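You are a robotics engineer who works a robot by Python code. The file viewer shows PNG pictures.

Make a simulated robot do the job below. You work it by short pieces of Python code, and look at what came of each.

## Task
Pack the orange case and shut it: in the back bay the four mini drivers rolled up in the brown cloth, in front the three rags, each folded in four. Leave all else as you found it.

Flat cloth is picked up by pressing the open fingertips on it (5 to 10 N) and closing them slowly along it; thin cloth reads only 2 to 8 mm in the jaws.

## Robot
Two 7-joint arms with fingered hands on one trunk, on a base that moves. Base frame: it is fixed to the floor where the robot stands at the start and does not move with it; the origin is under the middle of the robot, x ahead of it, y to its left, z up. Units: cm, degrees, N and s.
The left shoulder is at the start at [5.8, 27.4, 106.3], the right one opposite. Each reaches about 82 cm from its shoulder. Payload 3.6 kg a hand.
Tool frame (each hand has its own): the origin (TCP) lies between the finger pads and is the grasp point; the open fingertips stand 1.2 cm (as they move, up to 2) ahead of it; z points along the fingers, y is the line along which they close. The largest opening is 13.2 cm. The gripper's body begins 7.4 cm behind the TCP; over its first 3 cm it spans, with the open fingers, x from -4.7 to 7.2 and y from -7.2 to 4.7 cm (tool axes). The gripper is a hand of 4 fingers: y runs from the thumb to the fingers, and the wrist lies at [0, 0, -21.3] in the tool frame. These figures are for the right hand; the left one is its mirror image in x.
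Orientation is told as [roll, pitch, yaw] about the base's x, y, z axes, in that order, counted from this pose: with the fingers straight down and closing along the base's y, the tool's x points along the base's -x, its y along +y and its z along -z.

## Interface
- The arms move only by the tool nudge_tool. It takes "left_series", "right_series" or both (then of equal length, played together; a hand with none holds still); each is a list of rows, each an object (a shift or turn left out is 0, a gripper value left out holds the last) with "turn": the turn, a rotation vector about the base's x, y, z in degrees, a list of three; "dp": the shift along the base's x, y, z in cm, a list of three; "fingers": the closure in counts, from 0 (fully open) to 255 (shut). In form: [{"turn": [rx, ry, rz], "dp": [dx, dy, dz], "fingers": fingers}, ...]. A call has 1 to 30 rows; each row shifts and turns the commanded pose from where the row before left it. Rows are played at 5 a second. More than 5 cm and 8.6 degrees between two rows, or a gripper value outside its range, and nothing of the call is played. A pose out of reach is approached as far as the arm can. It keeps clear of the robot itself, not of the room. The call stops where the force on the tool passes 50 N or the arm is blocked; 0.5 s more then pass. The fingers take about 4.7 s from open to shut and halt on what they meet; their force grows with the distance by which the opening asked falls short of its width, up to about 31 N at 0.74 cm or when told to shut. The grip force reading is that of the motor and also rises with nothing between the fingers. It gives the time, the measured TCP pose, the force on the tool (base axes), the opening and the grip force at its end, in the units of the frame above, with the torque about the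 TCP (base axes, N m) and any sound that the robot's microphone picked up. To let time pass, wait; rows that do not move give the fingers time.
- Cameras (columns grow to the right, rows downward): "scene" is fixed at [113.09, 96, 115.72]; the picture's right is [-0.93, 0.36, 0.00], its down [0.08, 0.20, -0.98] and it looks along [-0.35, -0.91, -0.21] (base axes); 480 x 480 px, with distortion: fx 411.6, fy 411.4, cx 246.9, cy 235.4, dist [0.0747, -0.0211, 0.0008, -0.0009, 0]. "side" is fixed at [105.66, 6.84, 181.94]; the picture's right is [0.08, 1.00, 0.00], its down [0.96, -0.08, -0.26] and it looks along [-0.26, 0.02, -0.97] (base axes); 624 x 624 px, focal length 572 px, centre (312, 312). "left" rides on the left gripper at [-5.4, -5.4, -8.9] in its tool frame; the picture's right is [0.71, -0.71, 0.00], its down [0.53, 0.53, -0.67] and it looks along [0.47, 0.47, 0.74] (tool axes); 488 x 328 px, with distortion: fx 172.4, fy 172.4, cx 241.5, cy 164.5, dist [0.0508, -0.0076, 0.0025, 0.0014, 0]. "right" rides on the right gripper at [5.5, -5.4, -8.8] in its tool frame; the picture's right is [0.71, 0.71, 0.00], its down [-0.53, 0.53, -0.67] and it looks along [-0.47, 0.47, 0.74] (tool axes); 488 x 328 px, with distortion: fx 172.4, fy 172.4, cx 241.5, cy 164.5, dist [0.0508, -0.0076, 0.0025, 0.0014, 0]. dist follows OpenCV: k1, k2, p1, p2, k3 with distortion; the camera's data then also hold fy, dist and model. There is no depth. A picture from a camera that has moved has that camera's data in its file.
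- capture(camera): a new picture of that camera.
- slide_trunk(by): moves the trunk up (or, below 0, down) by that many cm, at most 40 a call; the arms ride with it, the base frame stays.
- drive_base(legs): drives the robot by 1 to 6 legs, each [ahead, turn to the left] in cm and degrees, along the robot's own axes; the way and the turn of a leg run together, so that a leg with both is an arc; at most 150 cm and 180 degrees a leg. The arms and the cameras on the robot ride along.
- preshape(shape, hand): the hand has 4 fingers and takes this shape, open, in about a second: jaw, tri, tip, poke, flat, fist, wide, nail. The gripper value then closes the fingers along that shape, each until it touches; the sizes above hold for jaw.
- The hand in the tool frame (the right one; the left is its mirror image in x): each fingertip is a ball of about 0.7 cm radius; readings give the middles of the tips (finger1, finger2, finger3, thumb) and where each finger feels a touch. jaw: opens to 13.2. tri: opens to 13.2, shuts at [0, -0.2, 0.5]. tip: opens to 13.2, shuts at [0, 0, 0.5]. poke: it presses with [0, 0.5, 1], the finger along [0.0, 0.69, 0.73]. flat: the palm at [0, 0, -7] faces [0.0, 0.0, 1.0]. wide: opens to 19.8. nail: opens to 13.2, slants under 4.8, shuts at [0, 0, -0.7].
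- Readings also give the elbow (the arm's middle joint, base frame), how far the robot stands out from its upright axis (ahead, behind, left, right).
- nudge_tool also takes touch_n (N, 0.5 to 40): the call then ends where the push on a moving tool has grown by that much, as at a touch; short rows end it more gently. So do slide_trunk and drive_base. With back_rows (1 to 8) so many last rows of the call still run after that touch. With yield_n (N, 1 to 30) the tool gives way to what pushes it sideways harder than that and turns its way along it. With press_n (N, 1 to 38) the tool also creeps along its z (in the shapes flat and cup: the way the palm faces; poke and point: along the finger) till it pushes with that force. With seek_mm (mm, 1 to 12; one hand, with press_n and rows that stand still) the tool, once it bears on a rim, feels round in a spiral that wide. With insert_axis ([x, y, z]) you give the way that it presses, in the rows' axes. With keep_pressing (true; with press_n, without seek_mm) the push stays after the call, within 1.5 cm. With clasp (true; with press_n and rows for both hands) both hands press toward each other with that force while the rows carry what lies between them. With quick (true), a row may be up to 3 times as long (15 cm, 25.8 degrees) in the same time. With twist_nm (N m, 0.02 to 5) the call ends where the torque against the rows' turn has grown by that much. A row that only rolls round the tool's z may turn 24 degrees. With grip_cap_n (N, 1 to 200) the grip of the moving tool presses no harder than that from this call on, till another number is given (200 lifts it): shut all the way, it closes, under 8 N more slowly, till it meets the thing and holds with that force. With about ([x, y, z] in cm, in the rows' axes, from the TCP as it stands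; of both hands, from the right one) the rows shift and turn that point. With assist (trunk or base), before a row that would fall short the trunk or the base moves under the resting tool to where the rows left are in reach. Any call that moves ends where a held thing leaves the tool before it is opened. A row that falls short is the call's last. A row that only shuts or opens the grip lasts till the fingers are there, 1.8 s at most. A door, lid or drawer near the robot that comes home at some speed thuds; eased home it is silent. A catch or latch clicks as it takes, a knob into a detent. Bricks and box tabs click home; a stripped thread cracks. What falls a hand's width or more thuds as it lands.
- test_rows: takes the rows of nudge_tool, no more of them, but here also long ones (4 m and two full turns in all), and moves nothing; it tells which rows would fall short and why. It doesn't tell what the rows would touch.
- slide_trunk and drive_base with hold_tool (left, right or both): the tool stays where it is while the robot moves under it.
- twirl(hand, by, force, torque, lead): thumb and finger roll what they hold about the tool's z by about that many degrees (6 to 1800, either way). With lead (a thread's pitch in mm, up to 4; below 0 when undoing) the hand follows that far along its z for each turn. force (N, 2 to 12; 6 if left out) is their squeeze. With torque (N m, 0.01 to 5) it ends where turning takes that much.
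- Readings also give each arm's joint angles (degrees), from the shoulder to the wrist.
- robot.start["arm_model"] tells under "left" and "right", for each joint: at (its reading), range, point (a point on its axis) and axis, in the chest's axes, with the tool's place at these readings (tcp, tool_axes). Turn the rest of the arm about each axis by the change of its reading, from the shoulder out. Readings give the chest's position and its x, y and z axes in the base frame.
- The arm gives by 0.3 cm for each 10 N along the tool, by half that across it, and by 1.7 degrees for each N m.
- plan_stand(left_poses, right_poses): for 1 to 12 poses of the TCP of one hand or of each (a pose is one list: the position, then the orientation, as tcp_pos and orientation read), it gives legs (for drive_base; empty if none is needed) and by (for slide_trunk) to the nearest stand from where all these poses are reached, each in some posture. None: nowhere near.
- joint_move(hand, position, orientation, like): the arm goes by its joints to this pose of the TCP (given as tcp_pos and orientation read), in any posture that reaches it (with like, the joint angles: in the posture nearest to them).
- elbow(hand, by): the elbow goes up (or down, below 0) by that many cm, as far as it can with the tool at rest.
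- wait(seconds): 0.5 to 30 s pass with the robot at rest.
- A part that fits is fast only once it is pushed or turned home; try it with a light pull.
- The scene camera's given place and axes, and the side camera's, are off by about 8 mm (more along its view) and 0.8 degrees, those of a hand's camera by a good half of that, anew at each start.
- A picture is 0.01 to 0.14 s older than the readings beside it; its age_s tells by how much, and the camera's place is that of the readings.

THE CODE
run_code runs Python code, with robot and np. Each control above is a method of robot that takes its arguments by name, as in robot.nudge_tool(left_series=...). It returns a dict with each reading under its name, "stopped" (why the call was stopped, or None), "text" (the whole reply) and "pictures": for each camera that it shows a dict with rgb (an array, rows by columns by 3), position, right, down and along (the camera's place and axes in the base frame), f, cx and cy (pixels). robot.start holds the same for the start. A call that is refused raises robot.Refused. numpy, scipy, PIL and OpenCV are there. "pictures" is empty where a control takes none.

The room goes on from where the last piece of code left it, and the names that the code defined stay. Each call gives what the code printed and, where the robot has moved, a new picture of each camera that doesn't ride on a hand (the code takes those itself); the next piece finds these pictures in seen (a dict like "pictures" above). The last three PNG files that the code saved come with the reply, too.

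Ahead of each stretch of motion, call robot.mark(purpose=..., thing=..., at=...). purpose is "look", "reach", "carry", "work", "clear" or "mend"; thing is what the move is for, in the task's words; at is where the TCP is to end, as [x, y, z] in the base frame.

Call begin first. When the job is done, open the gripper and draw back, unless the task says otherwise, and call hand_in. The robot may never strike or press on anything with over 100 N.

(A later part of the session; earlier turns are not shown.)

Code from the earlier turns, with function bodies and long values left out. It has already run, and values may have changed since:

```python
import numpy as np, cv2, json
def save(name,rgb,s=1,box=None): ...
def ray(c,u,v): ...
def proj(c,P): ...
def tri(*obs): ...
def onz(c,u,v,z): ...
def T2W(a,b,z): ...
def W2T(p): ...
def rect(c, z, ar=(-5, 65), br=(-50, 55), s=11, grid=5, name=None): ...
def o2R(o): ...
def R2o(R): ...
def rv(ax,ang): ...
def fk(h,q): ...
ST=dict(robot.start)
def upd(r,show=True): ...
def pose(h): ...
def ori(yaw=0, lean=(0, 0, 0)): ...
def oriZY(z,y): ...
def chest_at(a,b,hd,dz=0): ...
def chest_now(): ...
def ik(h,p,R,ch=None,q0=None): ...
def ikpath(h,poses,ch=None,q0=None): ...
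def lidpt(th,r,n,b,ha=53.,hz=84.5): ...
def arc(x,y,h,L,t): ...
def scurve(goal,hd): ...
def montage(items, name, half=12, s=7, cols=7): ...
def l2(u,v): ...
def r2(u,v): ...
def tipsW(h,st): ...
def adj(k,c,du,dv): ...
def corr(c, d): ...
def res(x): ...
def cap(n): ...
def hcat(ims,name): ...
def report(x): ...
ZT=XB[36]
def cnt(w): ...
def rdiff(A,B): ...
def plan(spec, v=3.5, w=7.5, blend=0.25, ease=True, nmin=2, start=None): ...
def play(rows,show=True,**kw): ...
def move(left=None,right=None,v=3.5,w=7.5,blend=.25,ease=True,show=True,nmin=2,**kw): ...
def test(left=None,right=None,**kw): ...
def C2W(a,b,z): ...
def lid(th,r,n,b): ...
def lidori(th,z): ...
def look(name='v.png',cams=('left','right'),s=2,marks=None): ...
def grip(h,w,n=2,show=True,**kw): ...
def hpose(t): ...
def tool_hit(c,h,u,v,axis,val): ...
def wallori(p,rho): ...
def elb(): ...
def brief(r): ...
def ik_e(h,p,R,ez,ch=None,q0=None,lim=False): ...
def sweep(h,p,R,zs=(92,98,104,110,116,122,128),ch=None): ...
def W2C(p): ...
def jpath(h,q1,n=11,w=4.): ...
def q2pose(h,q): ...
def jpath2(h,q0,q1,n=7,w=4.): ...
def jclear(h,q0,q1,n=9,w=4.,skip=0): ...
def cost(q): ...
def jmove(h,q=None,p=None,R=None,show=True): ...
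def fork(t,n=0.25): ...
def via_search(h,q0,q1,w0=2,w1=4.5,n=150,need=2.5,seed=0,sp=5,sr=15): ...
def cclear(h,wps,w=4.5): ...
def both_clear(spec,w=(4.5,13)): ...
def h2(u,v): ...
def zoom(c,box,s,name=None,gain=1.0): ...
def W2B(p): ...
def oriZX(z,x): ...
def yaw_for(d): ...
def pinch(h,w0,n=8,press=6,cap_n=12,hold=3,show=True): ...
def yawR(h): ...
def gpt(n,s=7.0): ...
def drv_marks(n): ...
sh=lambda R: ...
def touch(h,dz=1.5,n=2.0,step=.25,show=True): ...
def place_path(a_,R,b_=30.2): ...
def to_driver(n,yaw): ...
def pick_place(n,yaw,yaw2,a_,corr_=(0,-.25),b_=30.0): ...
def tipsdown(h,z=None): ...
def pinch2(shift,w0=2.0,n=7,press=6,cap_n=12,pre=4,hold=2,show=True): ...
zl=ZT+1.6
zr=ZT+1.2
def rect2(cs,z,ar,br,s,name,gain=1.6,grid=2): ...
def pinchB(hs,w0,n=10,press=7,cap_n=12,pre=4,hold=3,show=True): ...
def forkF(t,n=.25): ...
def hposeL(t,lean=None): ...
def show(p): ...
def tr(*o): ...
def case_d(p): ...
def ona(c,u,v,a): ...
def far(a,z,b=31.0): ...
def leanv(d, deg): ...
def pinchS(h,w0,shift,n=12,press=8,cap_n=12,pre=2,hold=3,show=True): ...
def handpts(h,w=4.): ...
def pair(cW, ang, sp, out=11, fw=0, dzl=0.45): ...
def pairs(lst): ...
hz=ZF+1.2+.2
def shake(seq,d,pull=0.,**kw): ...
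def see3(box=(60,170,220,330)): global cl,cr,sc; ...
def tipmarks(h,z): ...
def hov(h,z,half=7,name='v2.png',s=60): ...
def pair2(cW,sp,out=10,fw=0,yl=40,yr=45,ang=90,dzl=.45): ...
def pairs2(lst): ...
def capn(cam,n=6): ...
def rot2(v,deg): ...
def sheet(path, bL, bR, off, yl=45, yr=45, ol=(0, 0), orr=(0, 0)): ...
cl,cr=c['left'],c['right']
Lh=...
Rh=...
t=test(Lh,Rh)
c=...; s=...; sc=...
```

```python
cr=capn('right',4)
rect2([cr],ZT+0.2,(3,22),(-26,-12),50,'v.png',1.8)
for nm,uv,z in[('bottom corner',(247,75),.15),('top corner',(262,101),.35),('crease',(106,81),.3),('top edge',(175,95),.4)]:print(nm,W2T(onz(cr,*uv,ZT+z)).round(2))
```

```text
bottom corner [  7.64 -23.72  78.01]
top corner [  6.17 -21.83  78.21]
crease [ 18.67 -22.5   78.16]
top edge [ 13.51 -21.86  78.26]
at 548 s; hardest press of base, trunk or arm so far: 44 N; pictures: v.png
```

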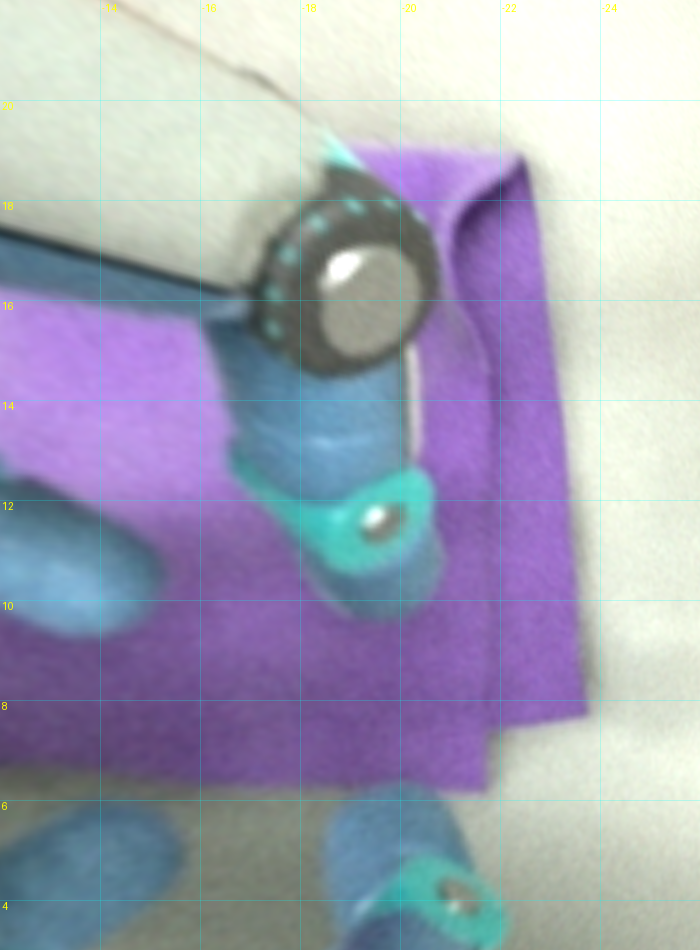

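```python
Lh=[(T2W(13,-8,zl+6),ori(5)),(T2W(16.5,-13,zl+5),ori(-42,leanv((.3,1),10)),3.6)]
Rh=[(T2W(8.6,-20.5,zr+4),ori(5)),(T2W(9.4,-20.3,zr+1.8),ori(-42),3.6)]
both_clear({'left':Lh,'right':Rh},(3.6,3.6));t=test(Lh,Rh)
for lean in [((-1,-.5),24),((-1,-1),28),((-1,0),20)]:
    L2=Lh+[(T2W(17.1,-20.5,zl+1),ori(-42))];R2=Rh+[(T2W(9.4,-20.3,zr+.8),ori(-42,leanv(*lean)))]
    print(lean);both_clear({'left':L2,'right':R2},(3.6,1.9));t=test(L2,R2)
ikpath('left',[(p[0],p[1]) for p in L2]);ikpath('right',[(p[0],p[1]) for p in R2]);
```

```text
min hands, caseL, caseR, tableL, tableR [ 1.3  7.1 13.9  5.   1.8]
15 rows: every row is in reach
left fingertips at the last pose, as now bent (base frame): [[99.5, 2.9, 84.1], [98.7, 6.3, 83.5], [95.3, 5.6, 83.7], [96.1, 2.2, 84.3]]
right fingertips at the last pose, as now bent (base frame): [[89.5, -2.7, 80.4], [92.9, -2.0, 80.4], [93.6, -5.4, 80.4], [90.2, -6.0, 80.4]]
((-1, -0.5), 24)
min hands, caseL, caseR, tableL, tableR [ 1.2  6.4 14.1  1.4  0.2]
18 rows: left hand would fall short: row 17, 18 (row 17: the arm would meet the robot's body; short by 1.9 cm and 2.0 degrees; the last pose is in reach with the trunk moved by -35.0 cm; with assist the robot looks for a place from which the rows are in reach)
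left fingertips at the last pose, as now bent (base frame): [[101.3, -4.3, 79.9], [100.5, -0.9, 79.9], [97.1, -1.6, 79.9], [97.9, -5.0, 79.9]]
right fingertips at the last pose, as now bent (base frame): [[89.7, -2.5, 79.1], [92.8, -2.0, 80.4], [93.7, -5.3, 79.8], [90.5, -5.8, 78.6]]
((-1, -1), 28)
min hands, caseL, caseR, tableL, tableR [ 1.3  6.4 14.   1.4  0.1]
18 rows: left hand would fall short: row 16, 17, 18 (row 16: the arm would meet the robot's body; short by 0.5 cm and 1.0 degrees; the last pose is in reach with the trunk moved by -35.0 cm; with assist the robot looks for a place from which the rows are in reach)
left fingertips at the last pose, as now bent (base frame): [[101.3, -4.3, 79.9], [100.5, -0.9, 79.9], [97.1, -1.6, 79.9], [97.9, -5.0, 79.9]]
right fingertips at the last pose, as now bent (base frame): [[89.6, -2.5, 79.4], [92.8, -2.1, 80.6], [93.8, -5.2, 79.5], [90.5, -5.6, 78.3]]
((-1, 0), 20)
min hands, caseL, caseR, tableL, tableR [ 1.1  6.4 14.1  1.4  0.4]
17 rows: left hand would fall short: row 16 (row 16: the arm would meet the robot's body; short by 1.9 cm and 2.0 degrees; the last pose is in reach with the trunk moved by -35.0 cm; with assist the robot looks for a place from which the rows are in reach)
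left fingertips at the last pose, as now bent (base frame): [[101.3, -4.3, 79.9], [100.5, -0.9, 79.9], [97.1, -1.6, 79.9], [97.9, -5.0, 79.9]]
right fingertips at the last pose, as now bent (base frame): [[89.7, -2.6, 78.8], [92.9, -2.0, 80.0], [93.7, -5.4, 80.1], [90.5, -6.0, 78.9]]
l [13.  -8.  85.5] err 0.0 0.0 [ 102   14 -100   97  -84   61   32] elbow [ 22.  16. 120.]
l [ 16.5 -13.   84.5] err 0.0 0.0 [ 95  13 -97  87 -86  56 -25] elbow [ 22.  17. 117.]
l [ 17.1 -20.5  80.5] err 0.0 0.0 [ 92 -13 -96  43 -80  70 -43] elbow [ 14.   7. 111.]
r [  8.6 -20.5  83.1] err 0.0 0.0 [ 58  50 -71 126  68 -88 -25] elbow [ -4. -47. 106.]
r [  9.4 -20.3  80.9] err 0.0 0.0 [ 51  46 -66 123  63 -92  18] elbow [ -5. -46. 102.]
r [  9.4 -20.3  79.9] err 0.0 0.0 [ 43  50 -69 134  35 -86  24] elbow [ -9. -47. 100.]
at 548 s; hardest press of base, trunk or arm so far: 44 N; pictures: scene, side
```

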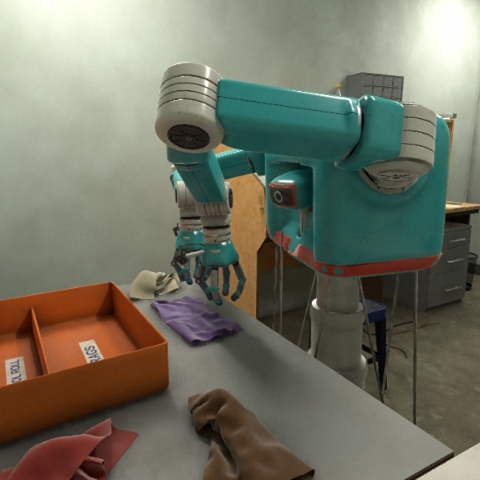

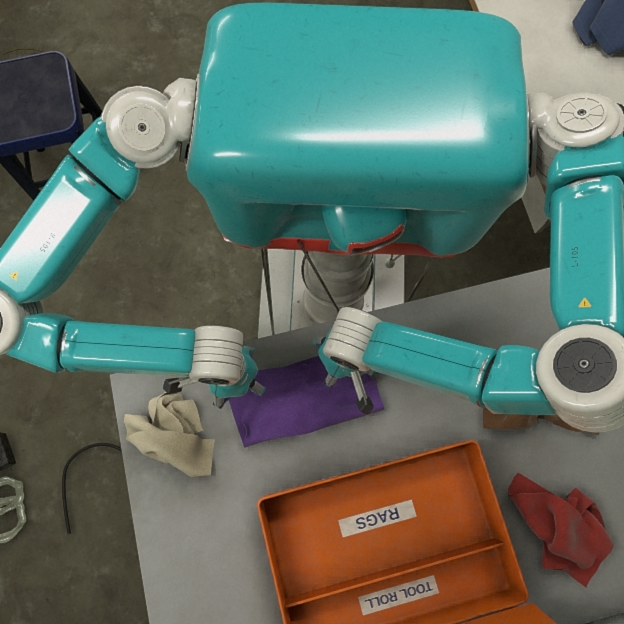

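```python
for tgt,ln in [((17.1,-20.3),4),((17.1,-20.3),6),((19.2,-17.9),0),((18.4,-18.9),0)]:
    L2=[(T2W(14,-8,zl+6),ori(5)),(T2W(17,-15,zl+4),ori(-42,leanv((0,1),ln+1e-3))),(T2W(*tgt,zl-.3),ori(-42,leanv((0,1),ln+1e-3)))]
    R2=[(T2W(8,-21,zr+4),ori(5)),(T2W(8,-21,zr+2),ori(-42,leanv((-1,-.5),24))),(T2W(8,-21,zr+2),ori(-42,leanv((-1,-.5),24)))]
    r=robot.test_rows(**plan({'left':L2,'right':R2}));print(tgt,ln,r['text'].split('\n')[0])
print(ST['robot x, y, heading'],ST['stands out'])
```

```text
(17.1, -20.3) 4 left hand would fall short: row 16 (row 16: the arm would meet the robot's body; short by 1.5 cm and 0.0 degrees; the last pose is in reach with the trunk moved by -5.0 cm; with assist the robot looks for a place from which the rows are in reach)
(17.1, -20.3) 6 left hand would fall short: row 16 (row 16: the arm would meet the robot's body; short by 0.6 cm and 0.0 degrees; the last pose is in reach with the trunk moved by -5.0 cm; with assist the robot looks for a place from which the rows are in reach)
(19.2, -17.9) 0 left hand would fall short: row 16 (row 16: the arm would meet the robot's body; short by 1.2 cm and 0.0 degrees; the last pose is in reach with the trunk moved by -5.0 cm; with assist the robot looks for a place from which the rows are in reach)
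(18.4, -18.9) 0 left hand would fall short: row 16 (row 16: the arm would meet the robot's body; short by 2.3 cm and 0.0 degrees; the last pose is in reach with the trunk moved by -5.0 cm; with assist the robot looks for a place from which the rows are in reach)
[60.47, 16.81, -6.9] [42.0, 26.0, 34.0, 53.0]
at 548 s; hardest press of base, trunk or arm so far: 44 N; pictures: scene, side
```

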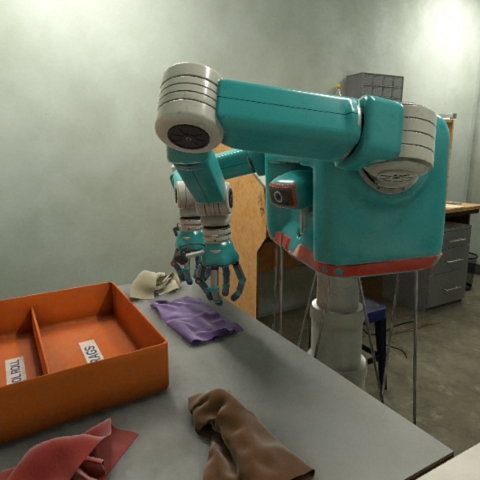

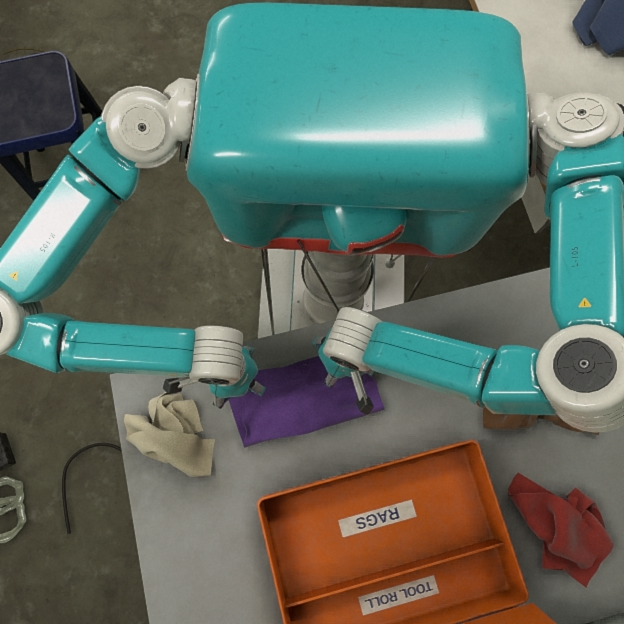

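```python
RL=ori(-42,leanv((0,1),4))
Lh=[(T2W(13.5,-9,zl+8),ori(5)),(T2W(17.1,-18.5,zl+8.5),ori(-42,leanv((0,1),5)),3.6)]
Rh=[(T2W(7,-24,zr+9),ori(5)),(T2W(6.5,-25.5,zr+11),ori(-42,leanv((0,-1),6)),3.6)]
both_clear({'left':Lh,'right':Rh},(3.6,3.6));t=test(Lh,Rh)
if 'every row is in reach' in t['text']:
    robot.mark(purpose='reach',thing='purple rag',at=T2W(17.1,-20.4,zl).tolist())
    r=move(Lh,Rh,v=3,w=8.4,show=False)
    r=upd(robot.slide_trunk(by=-5))
    t=test([(T2W(17.1,-20.4,zl+1.8),RL),(T2W(17.1,-20.4,zl-.4),RL)])
    cl=hov('left',ZT+0.9,name='v2.png')
```

```text
min hands, caseL, caseR, tableL, tableR [ 3.9  8.  15.8  6.4  5.2]
15 rows: every row is in reach
left fingertips at the last pose, as now bent (base frame): [[100.9, -2.4, 87.5], [100.2, 1.0, 87.2], [96.7, 0.3, 87.2], [97.5, -3.1, 87.5]]
right fingertips at the last pose, as now bent (base frame): [[87.4, -8.2, 89.8], [90.8, -7.6, 89.8], [91.6, -11.0, 89.4], [88.2, -11.6, 89.4]]
t=552.3 stopped=None
 l: T[17.07, -18.41, 83.03] o[-3.9, -3.4, -32.9] F[0.8, 0.4, 1.2] open 3.56 g 0.1 q[98, 3, -89, 70, -85, 70, -30]
 r: T[6.55, -25.44, 85.1] o[4.4, 4.0, -33.0] F[0.1, 0.5, -0.1] open 3.68 g 0.1 q[54, 66, -53, 135, 82, -89, 14]
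elbows [ 19.8  11.4 111.7] [ -9.9 -51.4 104.9]
3 rows: left hand would fall short: row 2 (row 2: the arm would meet the robot's body; short by 1.1 cm and 0.0 degrees; the last pose is in reach with the trunk moved by -5.0 cm; with assist the robot looks for a place from which the rows are in reach)
left fingertips at the last pose, as now bent (base frame): [[101.3, -4.3, 78.5], [100.5, -0.9, 78.3], [97.1, -1.6, 78.3], [97.9, -5.0, 78.5]]
at 552 s; hardest press of base, trunk or arm so far: 44 N; pictures: scene, side, v2.png
```

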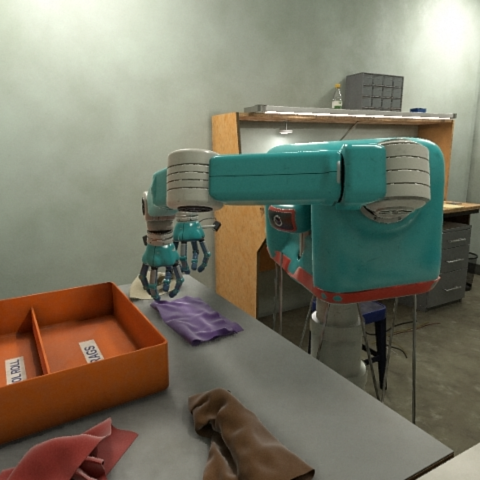

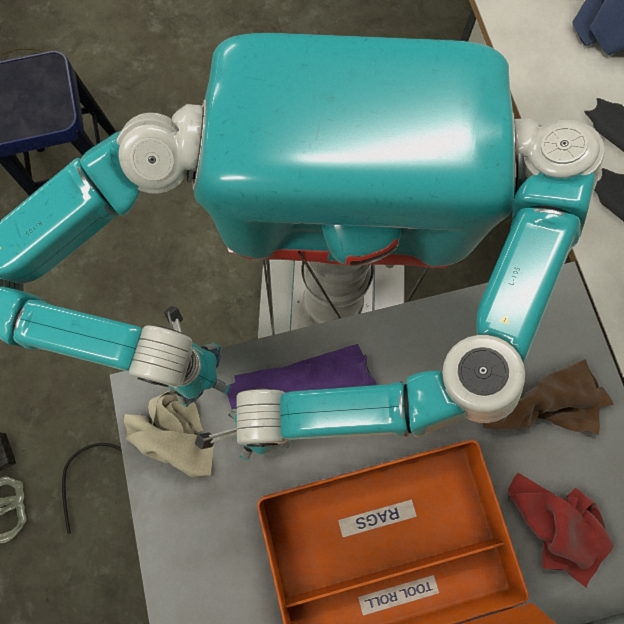

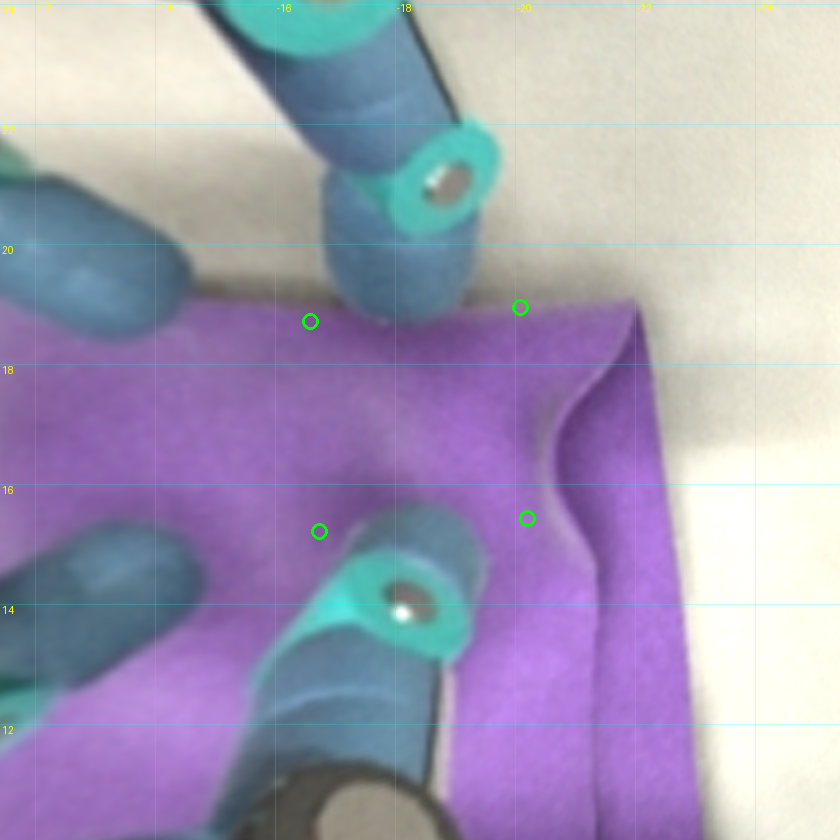

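```python
for b,ln in [(-19.8,4),(-19.8,5),(-19.6,5),(-19.8,6),(-19.4,4)]:
    RL=ori(-43,leanv((0,1),ln))
    r=robot.test_rows(**plan({'left':[(T2W(17.45,b,zl+1.8),RL),(T2W(17.2,b,zl-.4),RL)]},v=1));print(b,ln,r['text'].split('\n')[0])
```

```text
-19.8 4 every row is in reach
-19.8 5 every row is in reach
-19.6 5 every row is in reach
-19.8 6 every row is in reach
-19.4 4 every row is in reach
at 552 s; hardest press of base, trunk or arm so far: 44 N; pictures: scene, side
```

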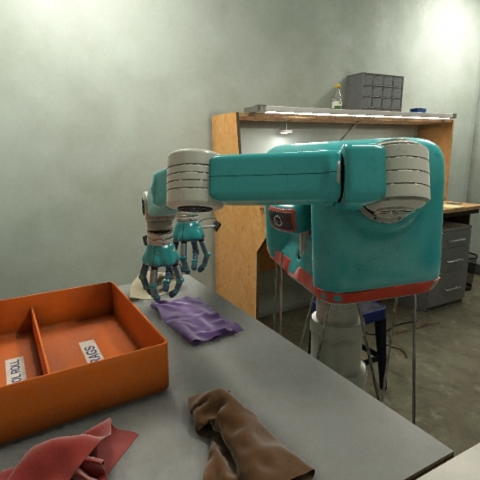

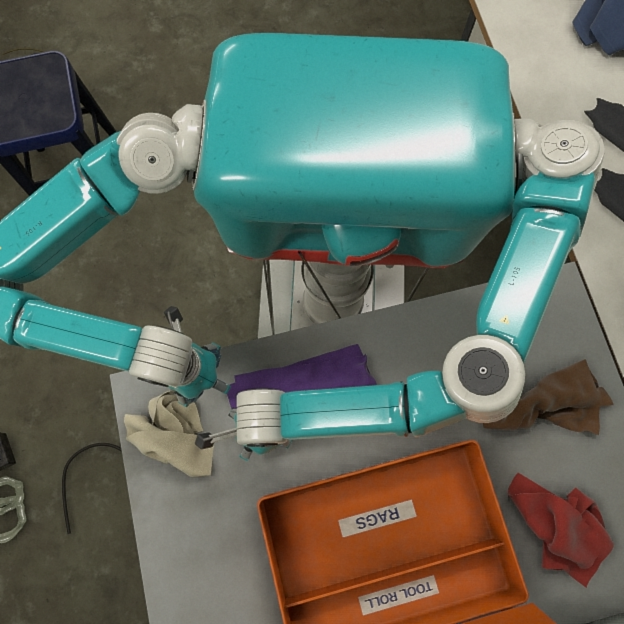

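```python
RL=ori(-43,leanv((0,1),3.5))
r=move([(T2W(17.45,-19.75,zl+1.6),RL),(T2W(17.45,-19.8,zl+1.0),RL)],None,v=1.2,show=False)
r=touch('left',1.75,2,show=False);print(W2T(pose('left')[0]).round(2),r['stopped'])
r=pinchS('left',3.6,(-0.4,0.1),n=11)
c=look('v.png',('left','right'),2)
```

```text
[ 17.53 -19.8   79.78] stopped in row 4 (left hand): the force on the tool changed by as much as was asked; the commanded pose now lies on the row's line, as far along as the tool got
t=560.5 stopped=None
 l: T[17.1, -19.79, 79.33] o[-2.8, -2.5, -33.8] F[1.4, 0.3, 6.7] open 1.89 g 12.3 q[92, -3, -86, 60, -90, 72, -35]
 r: T[6.5, -25.49, 85.07] o[4.3, 4.0, -33.0] F[0.1, 0.3, 0.0] open 3.68 g 0.2 q[54, 66, -53, 135, 82, -89, 13]
  left_mean force: [1.73, 0.2, 8.1]
  right_mean force: [0.13, 0.37, 0.07]
elbows [ 18.    9.7 107.6] [-10.  -51.5 104.9]
at 561 s; hardest press of base, trunk or arm so far: 44 N; pictures: scene, side, v.png
```

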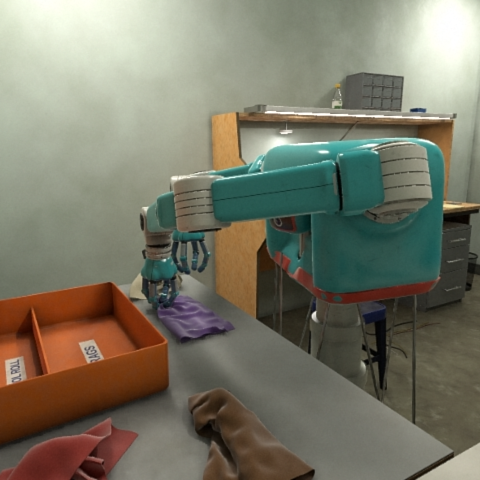

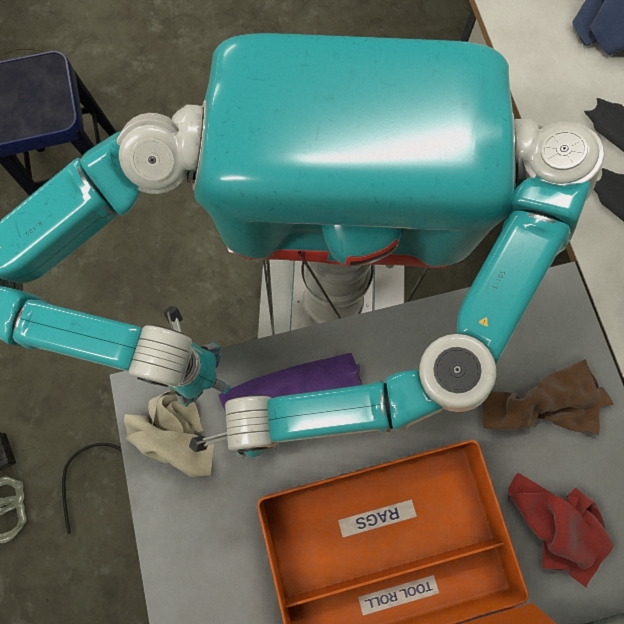

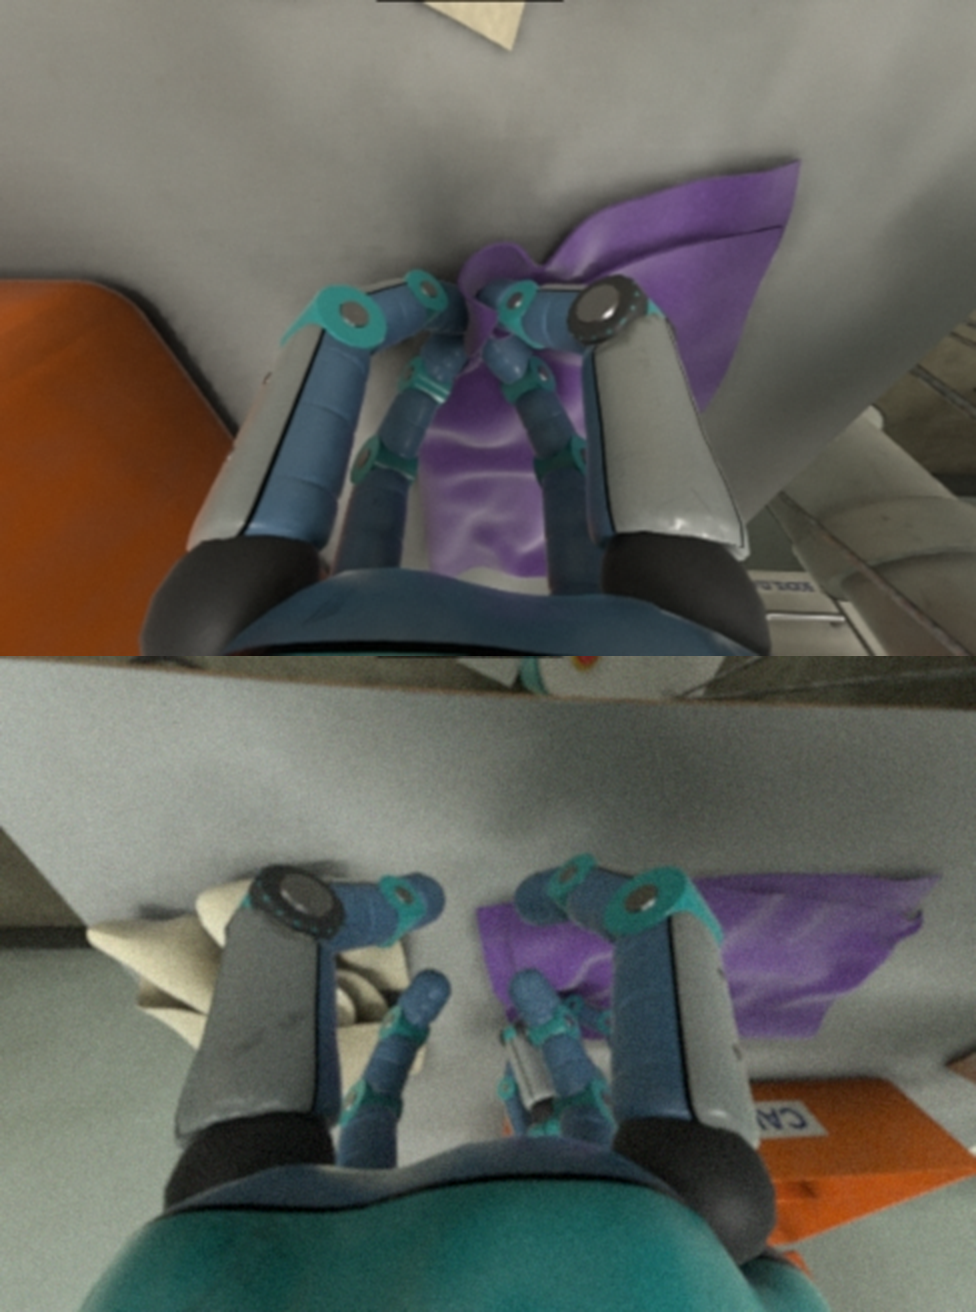

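```python
cl=c['left'];cr=c['right']
for nm,uv,z in[('bottom corner',(400,79.5),.6),('top corner',(391,114),.8),('edge',(355,205),.8),('bottom edge',(310,101),.6),('top edge',(330,125),.8)]:print(nm,W2T(onz(cl,*uv,ZT+z)).round(2))
print('right cam',W2T(onz(cr,238,126,ZT+.15)).round(2))
rect2([cl],ZT+0.7,(4,22),(-28,-10),50,'v2.png',1.8)
```

```text
bottom corner [  8.86 -24.77  78.46]
top corner [  8.44 -23.05  78.66]
edge [  6.98 -15.04  78.66]
bottom edge [ 13.08 -23.64  78.46]
top edge [ 11.58 -22.32  78.66]
right cam [  8.4  -24.98  78.01]
at 561 s; hardest press of base, trunk or arm so far: 44 N; pictures: v2.png
```

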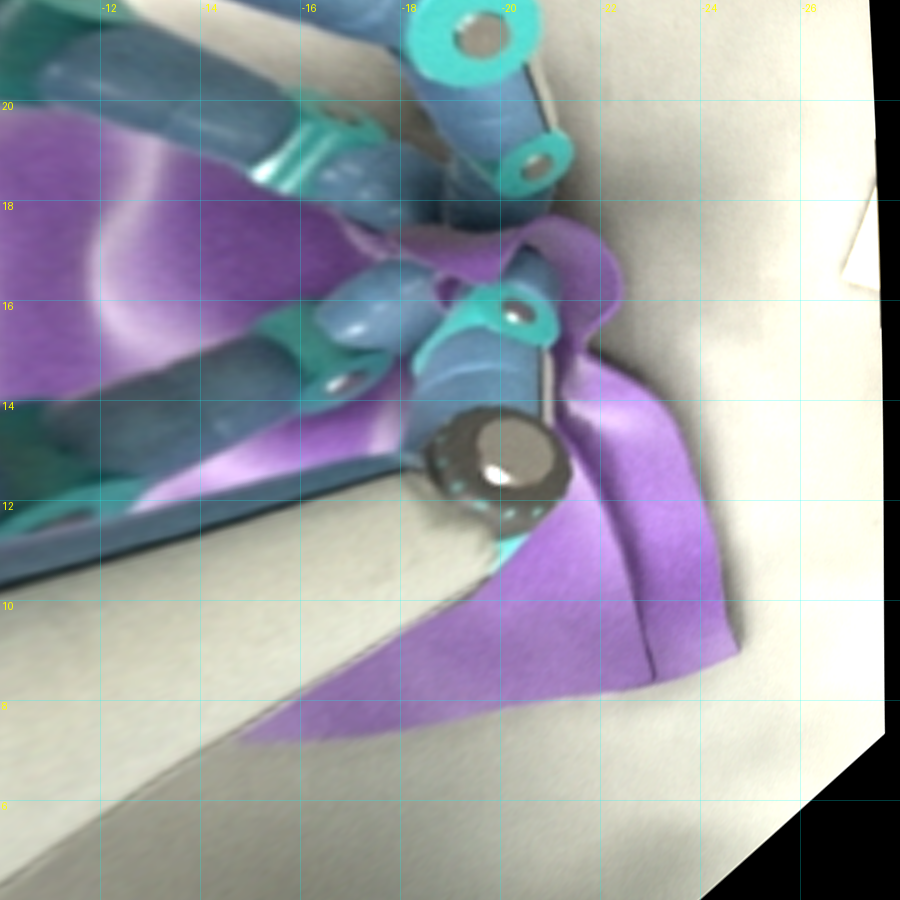

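```python
Lh=[(T2W(17.2,-19.8,zl+0.7),ori(-42,leanv((1,.7),24))),(T2W(17.2,-19.8,zl+0.7),ori(-42,leanv((1,.7),24)))]
Rh=[(T2W(7.5,-23.5,zr+4.5),ori(-36,leanv((0,-1),3))),(T2W(9.55,-21.5,zr+1.7),ori(-34))]
both_clear({'left':Lh,'right':Rh},(1.9,3.6));t=test(Lh,Rh)
if 'every row is in reach' in t['text']:
    robot.mark(purpose='reach',thing='purple rag',at=T2W(9.55,-21.5,zr).tolist())
    r=move(Lh,Rh,v=1.8,w=6)
    cr=hov('right',ZT+0.3,name='v2.png');c=look('v.png',('left','right'),2)
```

```text
min hands, caseL, caseR, tableL, tableR [ 1.8  3.1 13.8  0.2  1.7]
7 rows: every row is in reach
left fingertips at the last pose, as now bent (base frame): [[99.7, -2.8, 79.7], [99.5, -1.7, 79.3], [98.3, -1.9, 79.7], [98.5, -3.3, 80.1]]
right fingertips at the last pose, as now bent (base frame): [[89.6, -4.2, 80.3], [92.9, -3.1, 80.3], [94.1, -6.3, 80.3], [90.9, -7.4, 80.3]]
t=562.4 stopped=None
 l: T[17.14, -19.79, 79.85] o[-23.1, 5.3, -34.0] F[0.8, -0.1, 0.7] open 1.68 g 12.1 q[83, 2, -77, 58, -80, 70, -50]
 r: T[9.59, -21.55, 80.74] o[-0.1, 0.0, -25.1] F[0.2, 0.3, 0.1] open 3.68 g 0.1 q[58, 51, -63, 128, 71, -94, 12]
elbows [ 20.1  13.4 104.2] [ -3.8 -47.2 101.2]
at 562 s; hardest press of base, trunk or arm so far: 44 N; pictures: scene, side, v2.png, v.png
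```

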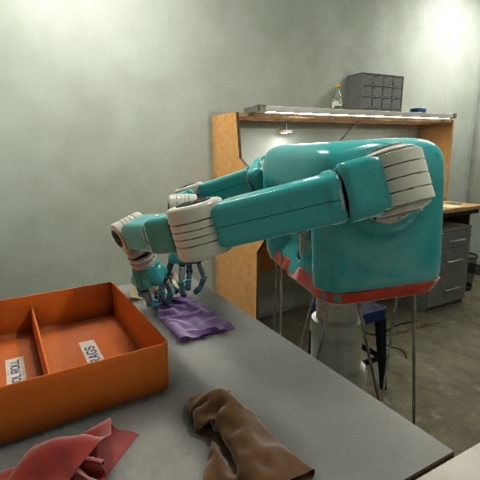

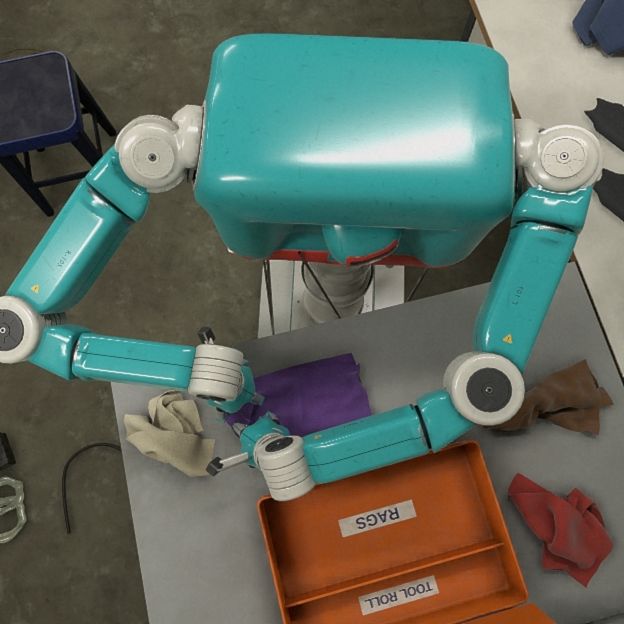

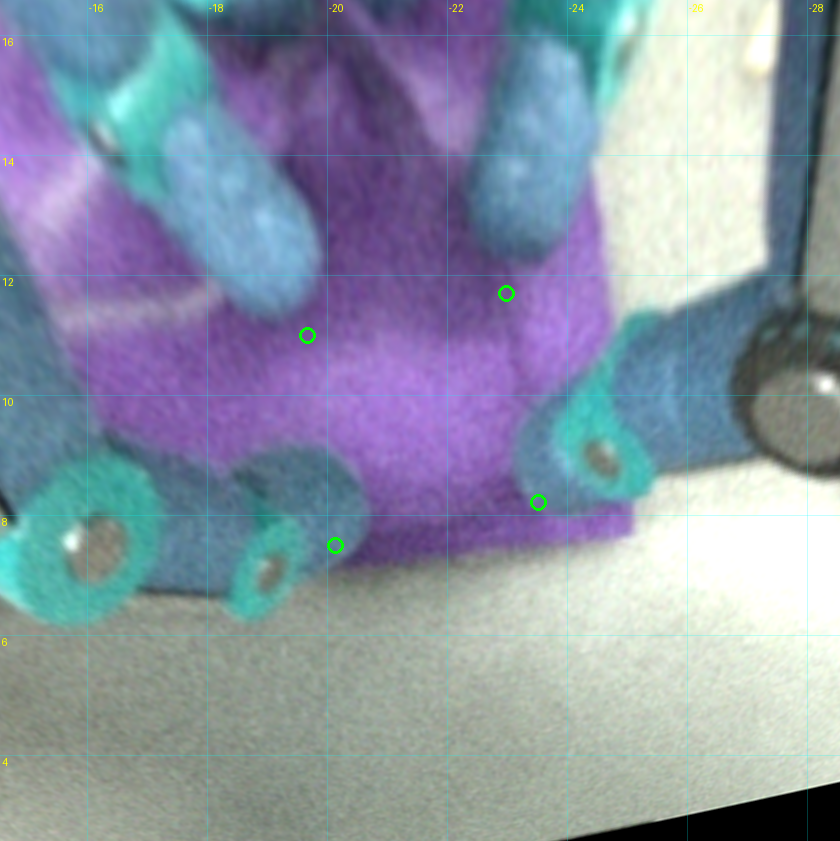

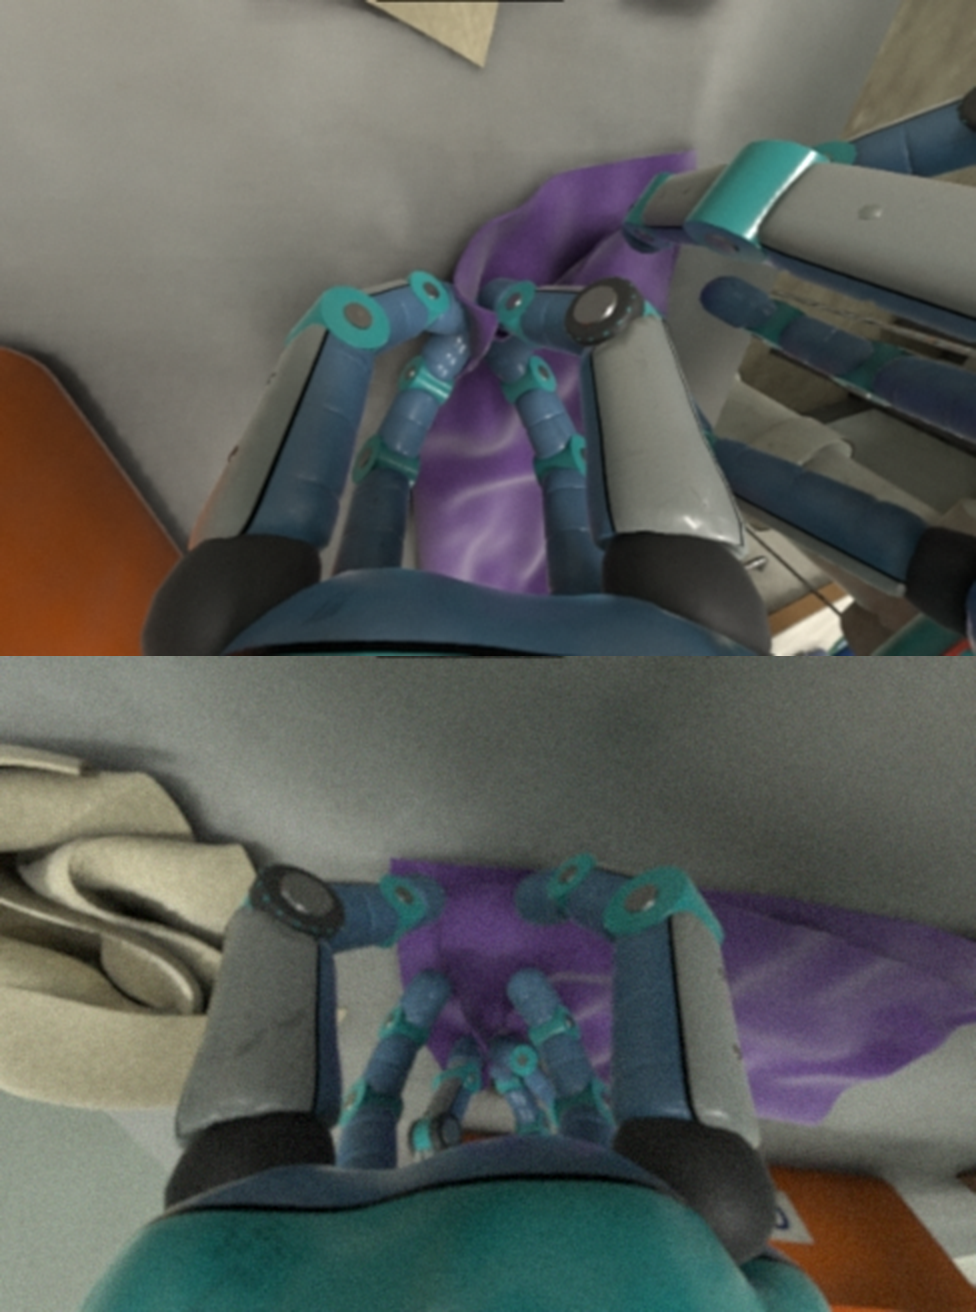

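```python
r=touch('right',2.25,2,show=False);print(W2T(pose('right')[0]).round(2),r['stopped'])
r=pinchS('right',3.6,(0.1,0.0),n=11)
c=look('v.png',('left','right'),2)
```

```text
[  9.55 -21.45  79.06] stopped in row 9 (right hand): the force on the tool changed by as much as was asked; the commanded pose now lies on the row's line, as far along as the tool got
t=570.1 stopped=None
 l: T[17.1, -19.78, 79.87] o[-23.1, 5.2, -34.0] F[0.7, -0.1, 0.7] open 1.68 g 12.4 q[83, 2, -77, 58, -80, 70, -50]
 r: T[9.66, -21.49, 78.73] o[0.0, -0.2, -25.1] F[0.1, -0.9, 8.5] open 1.75 g 12.3 q[56, 50, -65, 126, 68, -92, 11]
  left_mean force: [0.7, -0.16, 0.62]
  right_mean force: [0.06, -0.5, 8.19]
elbows [ 20.1  13.4 104.2] [ -4.2 -46.9 100.1]
at 570 s; hardest press of base, trunk or arm so far: 44 N; pictures: scene, side, v.png
```

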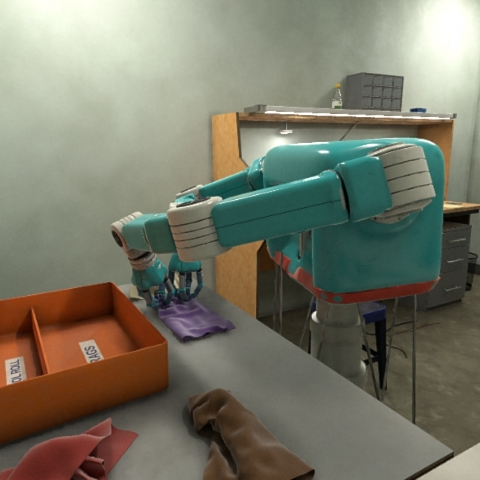

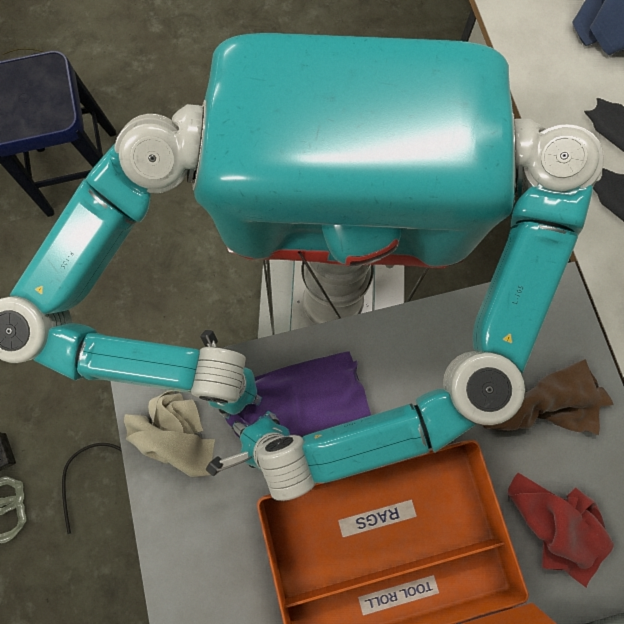

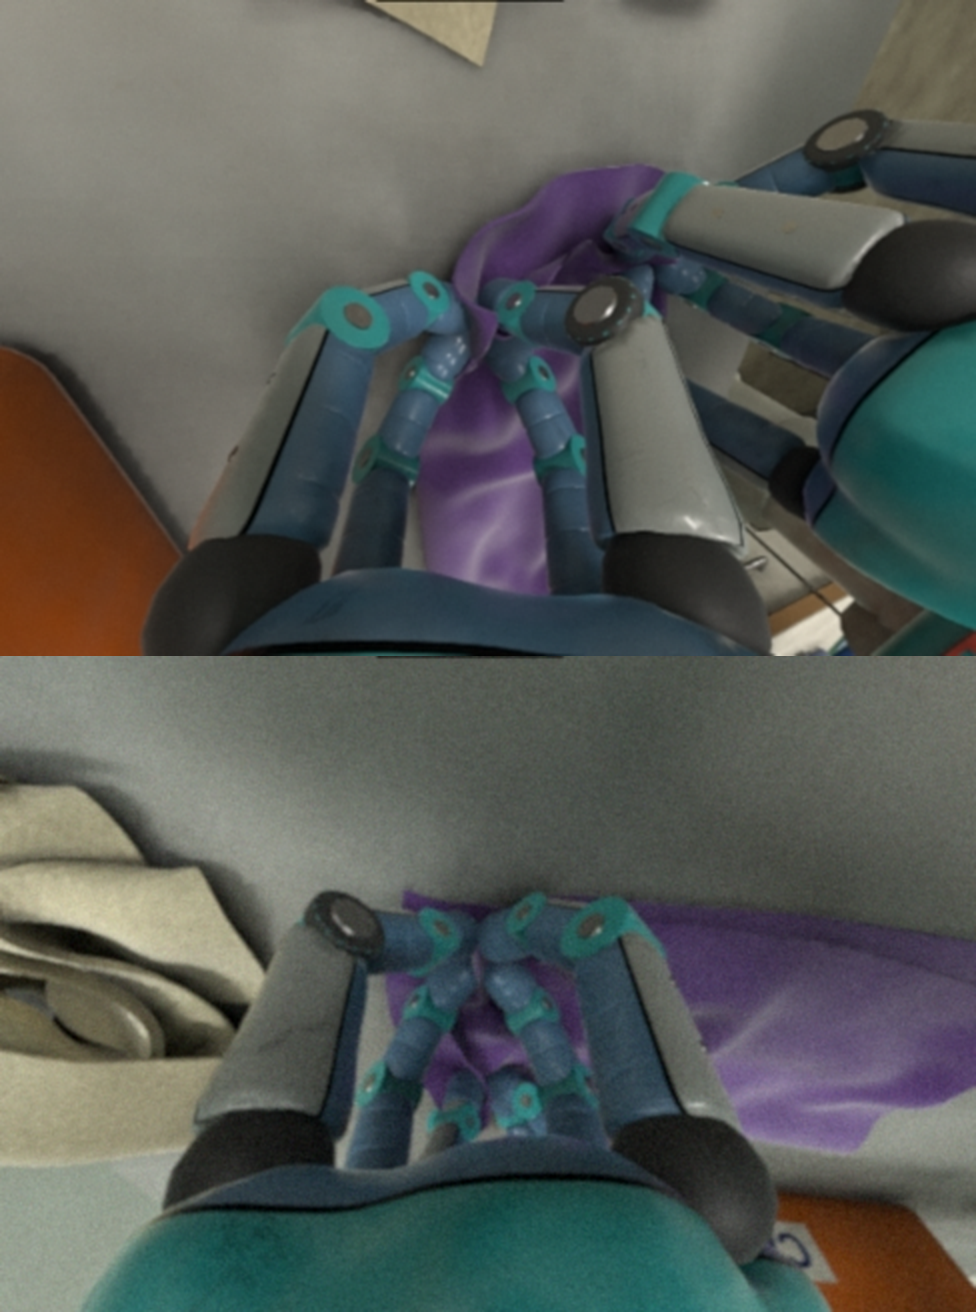

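```python
Lh=[(T2W(17.1,-19.3,zl+3.2),ori(-40,leanv((1,.6),20)))]
Rh=[(T2W(9.66,-21.0,zr+3.0),ori(-33,leanv((-1,0),3)))]
both_clear({'left':Lh,'right':Rh},(1.7,1.8));t=test(Lh,Rh)
robot.mark(purpose='carry',thing='purple rag',at=C2W(14,-6,hz+22).tolist())
r=move(Lh,Rh,v=1.2,w=4)
c=look('v.png',('left','right'),2)
sc=cap('scene');zoom(sc,(130,255,250,345),8,'sc.png',1.8)
```

```text
min hands, caseL, caseR, tableL, tableR [ 1.8  3.8 13.9  1.7  1.3]
2 rows: every row is in reach
left fingertips at the last pose, as now bent (base frame): [[99.5, -2.3, 82.4], [99.3, -1.2, 82.1], [98.2, -1.4, 82.5], [98.4, -2.8, 82.7]]
right fingertips at the last pose, as now bent (base frame): [[91.2, -4.5, 81.5], [92.3, -3.9, 81.6], [92.6, -5.1, 81.7], [91.5, -5.6, 81.5]]
t=571.5 stopped=None
 l: T[17.1, -19.3, 82.63] o[-19.0, 6.6, -31.9] F[0.7, 0.2, 0.7] open 1.68 g 12.0 q[87, 3, -77, 60, -79, 74, -44]
 r: T[9.63, -21.04, 81.7] o[1.8, -2.2, -23.8] F[0.1, 0.4, -0.2] open 1.45 g 12.0 q[58, 52, -63, 130, 70, -94, 13]
elbows [ 20.4  13.  106.5] [ -3.8 -47.3 101.5]
at 572 s; hardest press of base, trunk or arm so far: 44 N; pictures: scene, side, v.png, sc.png
```

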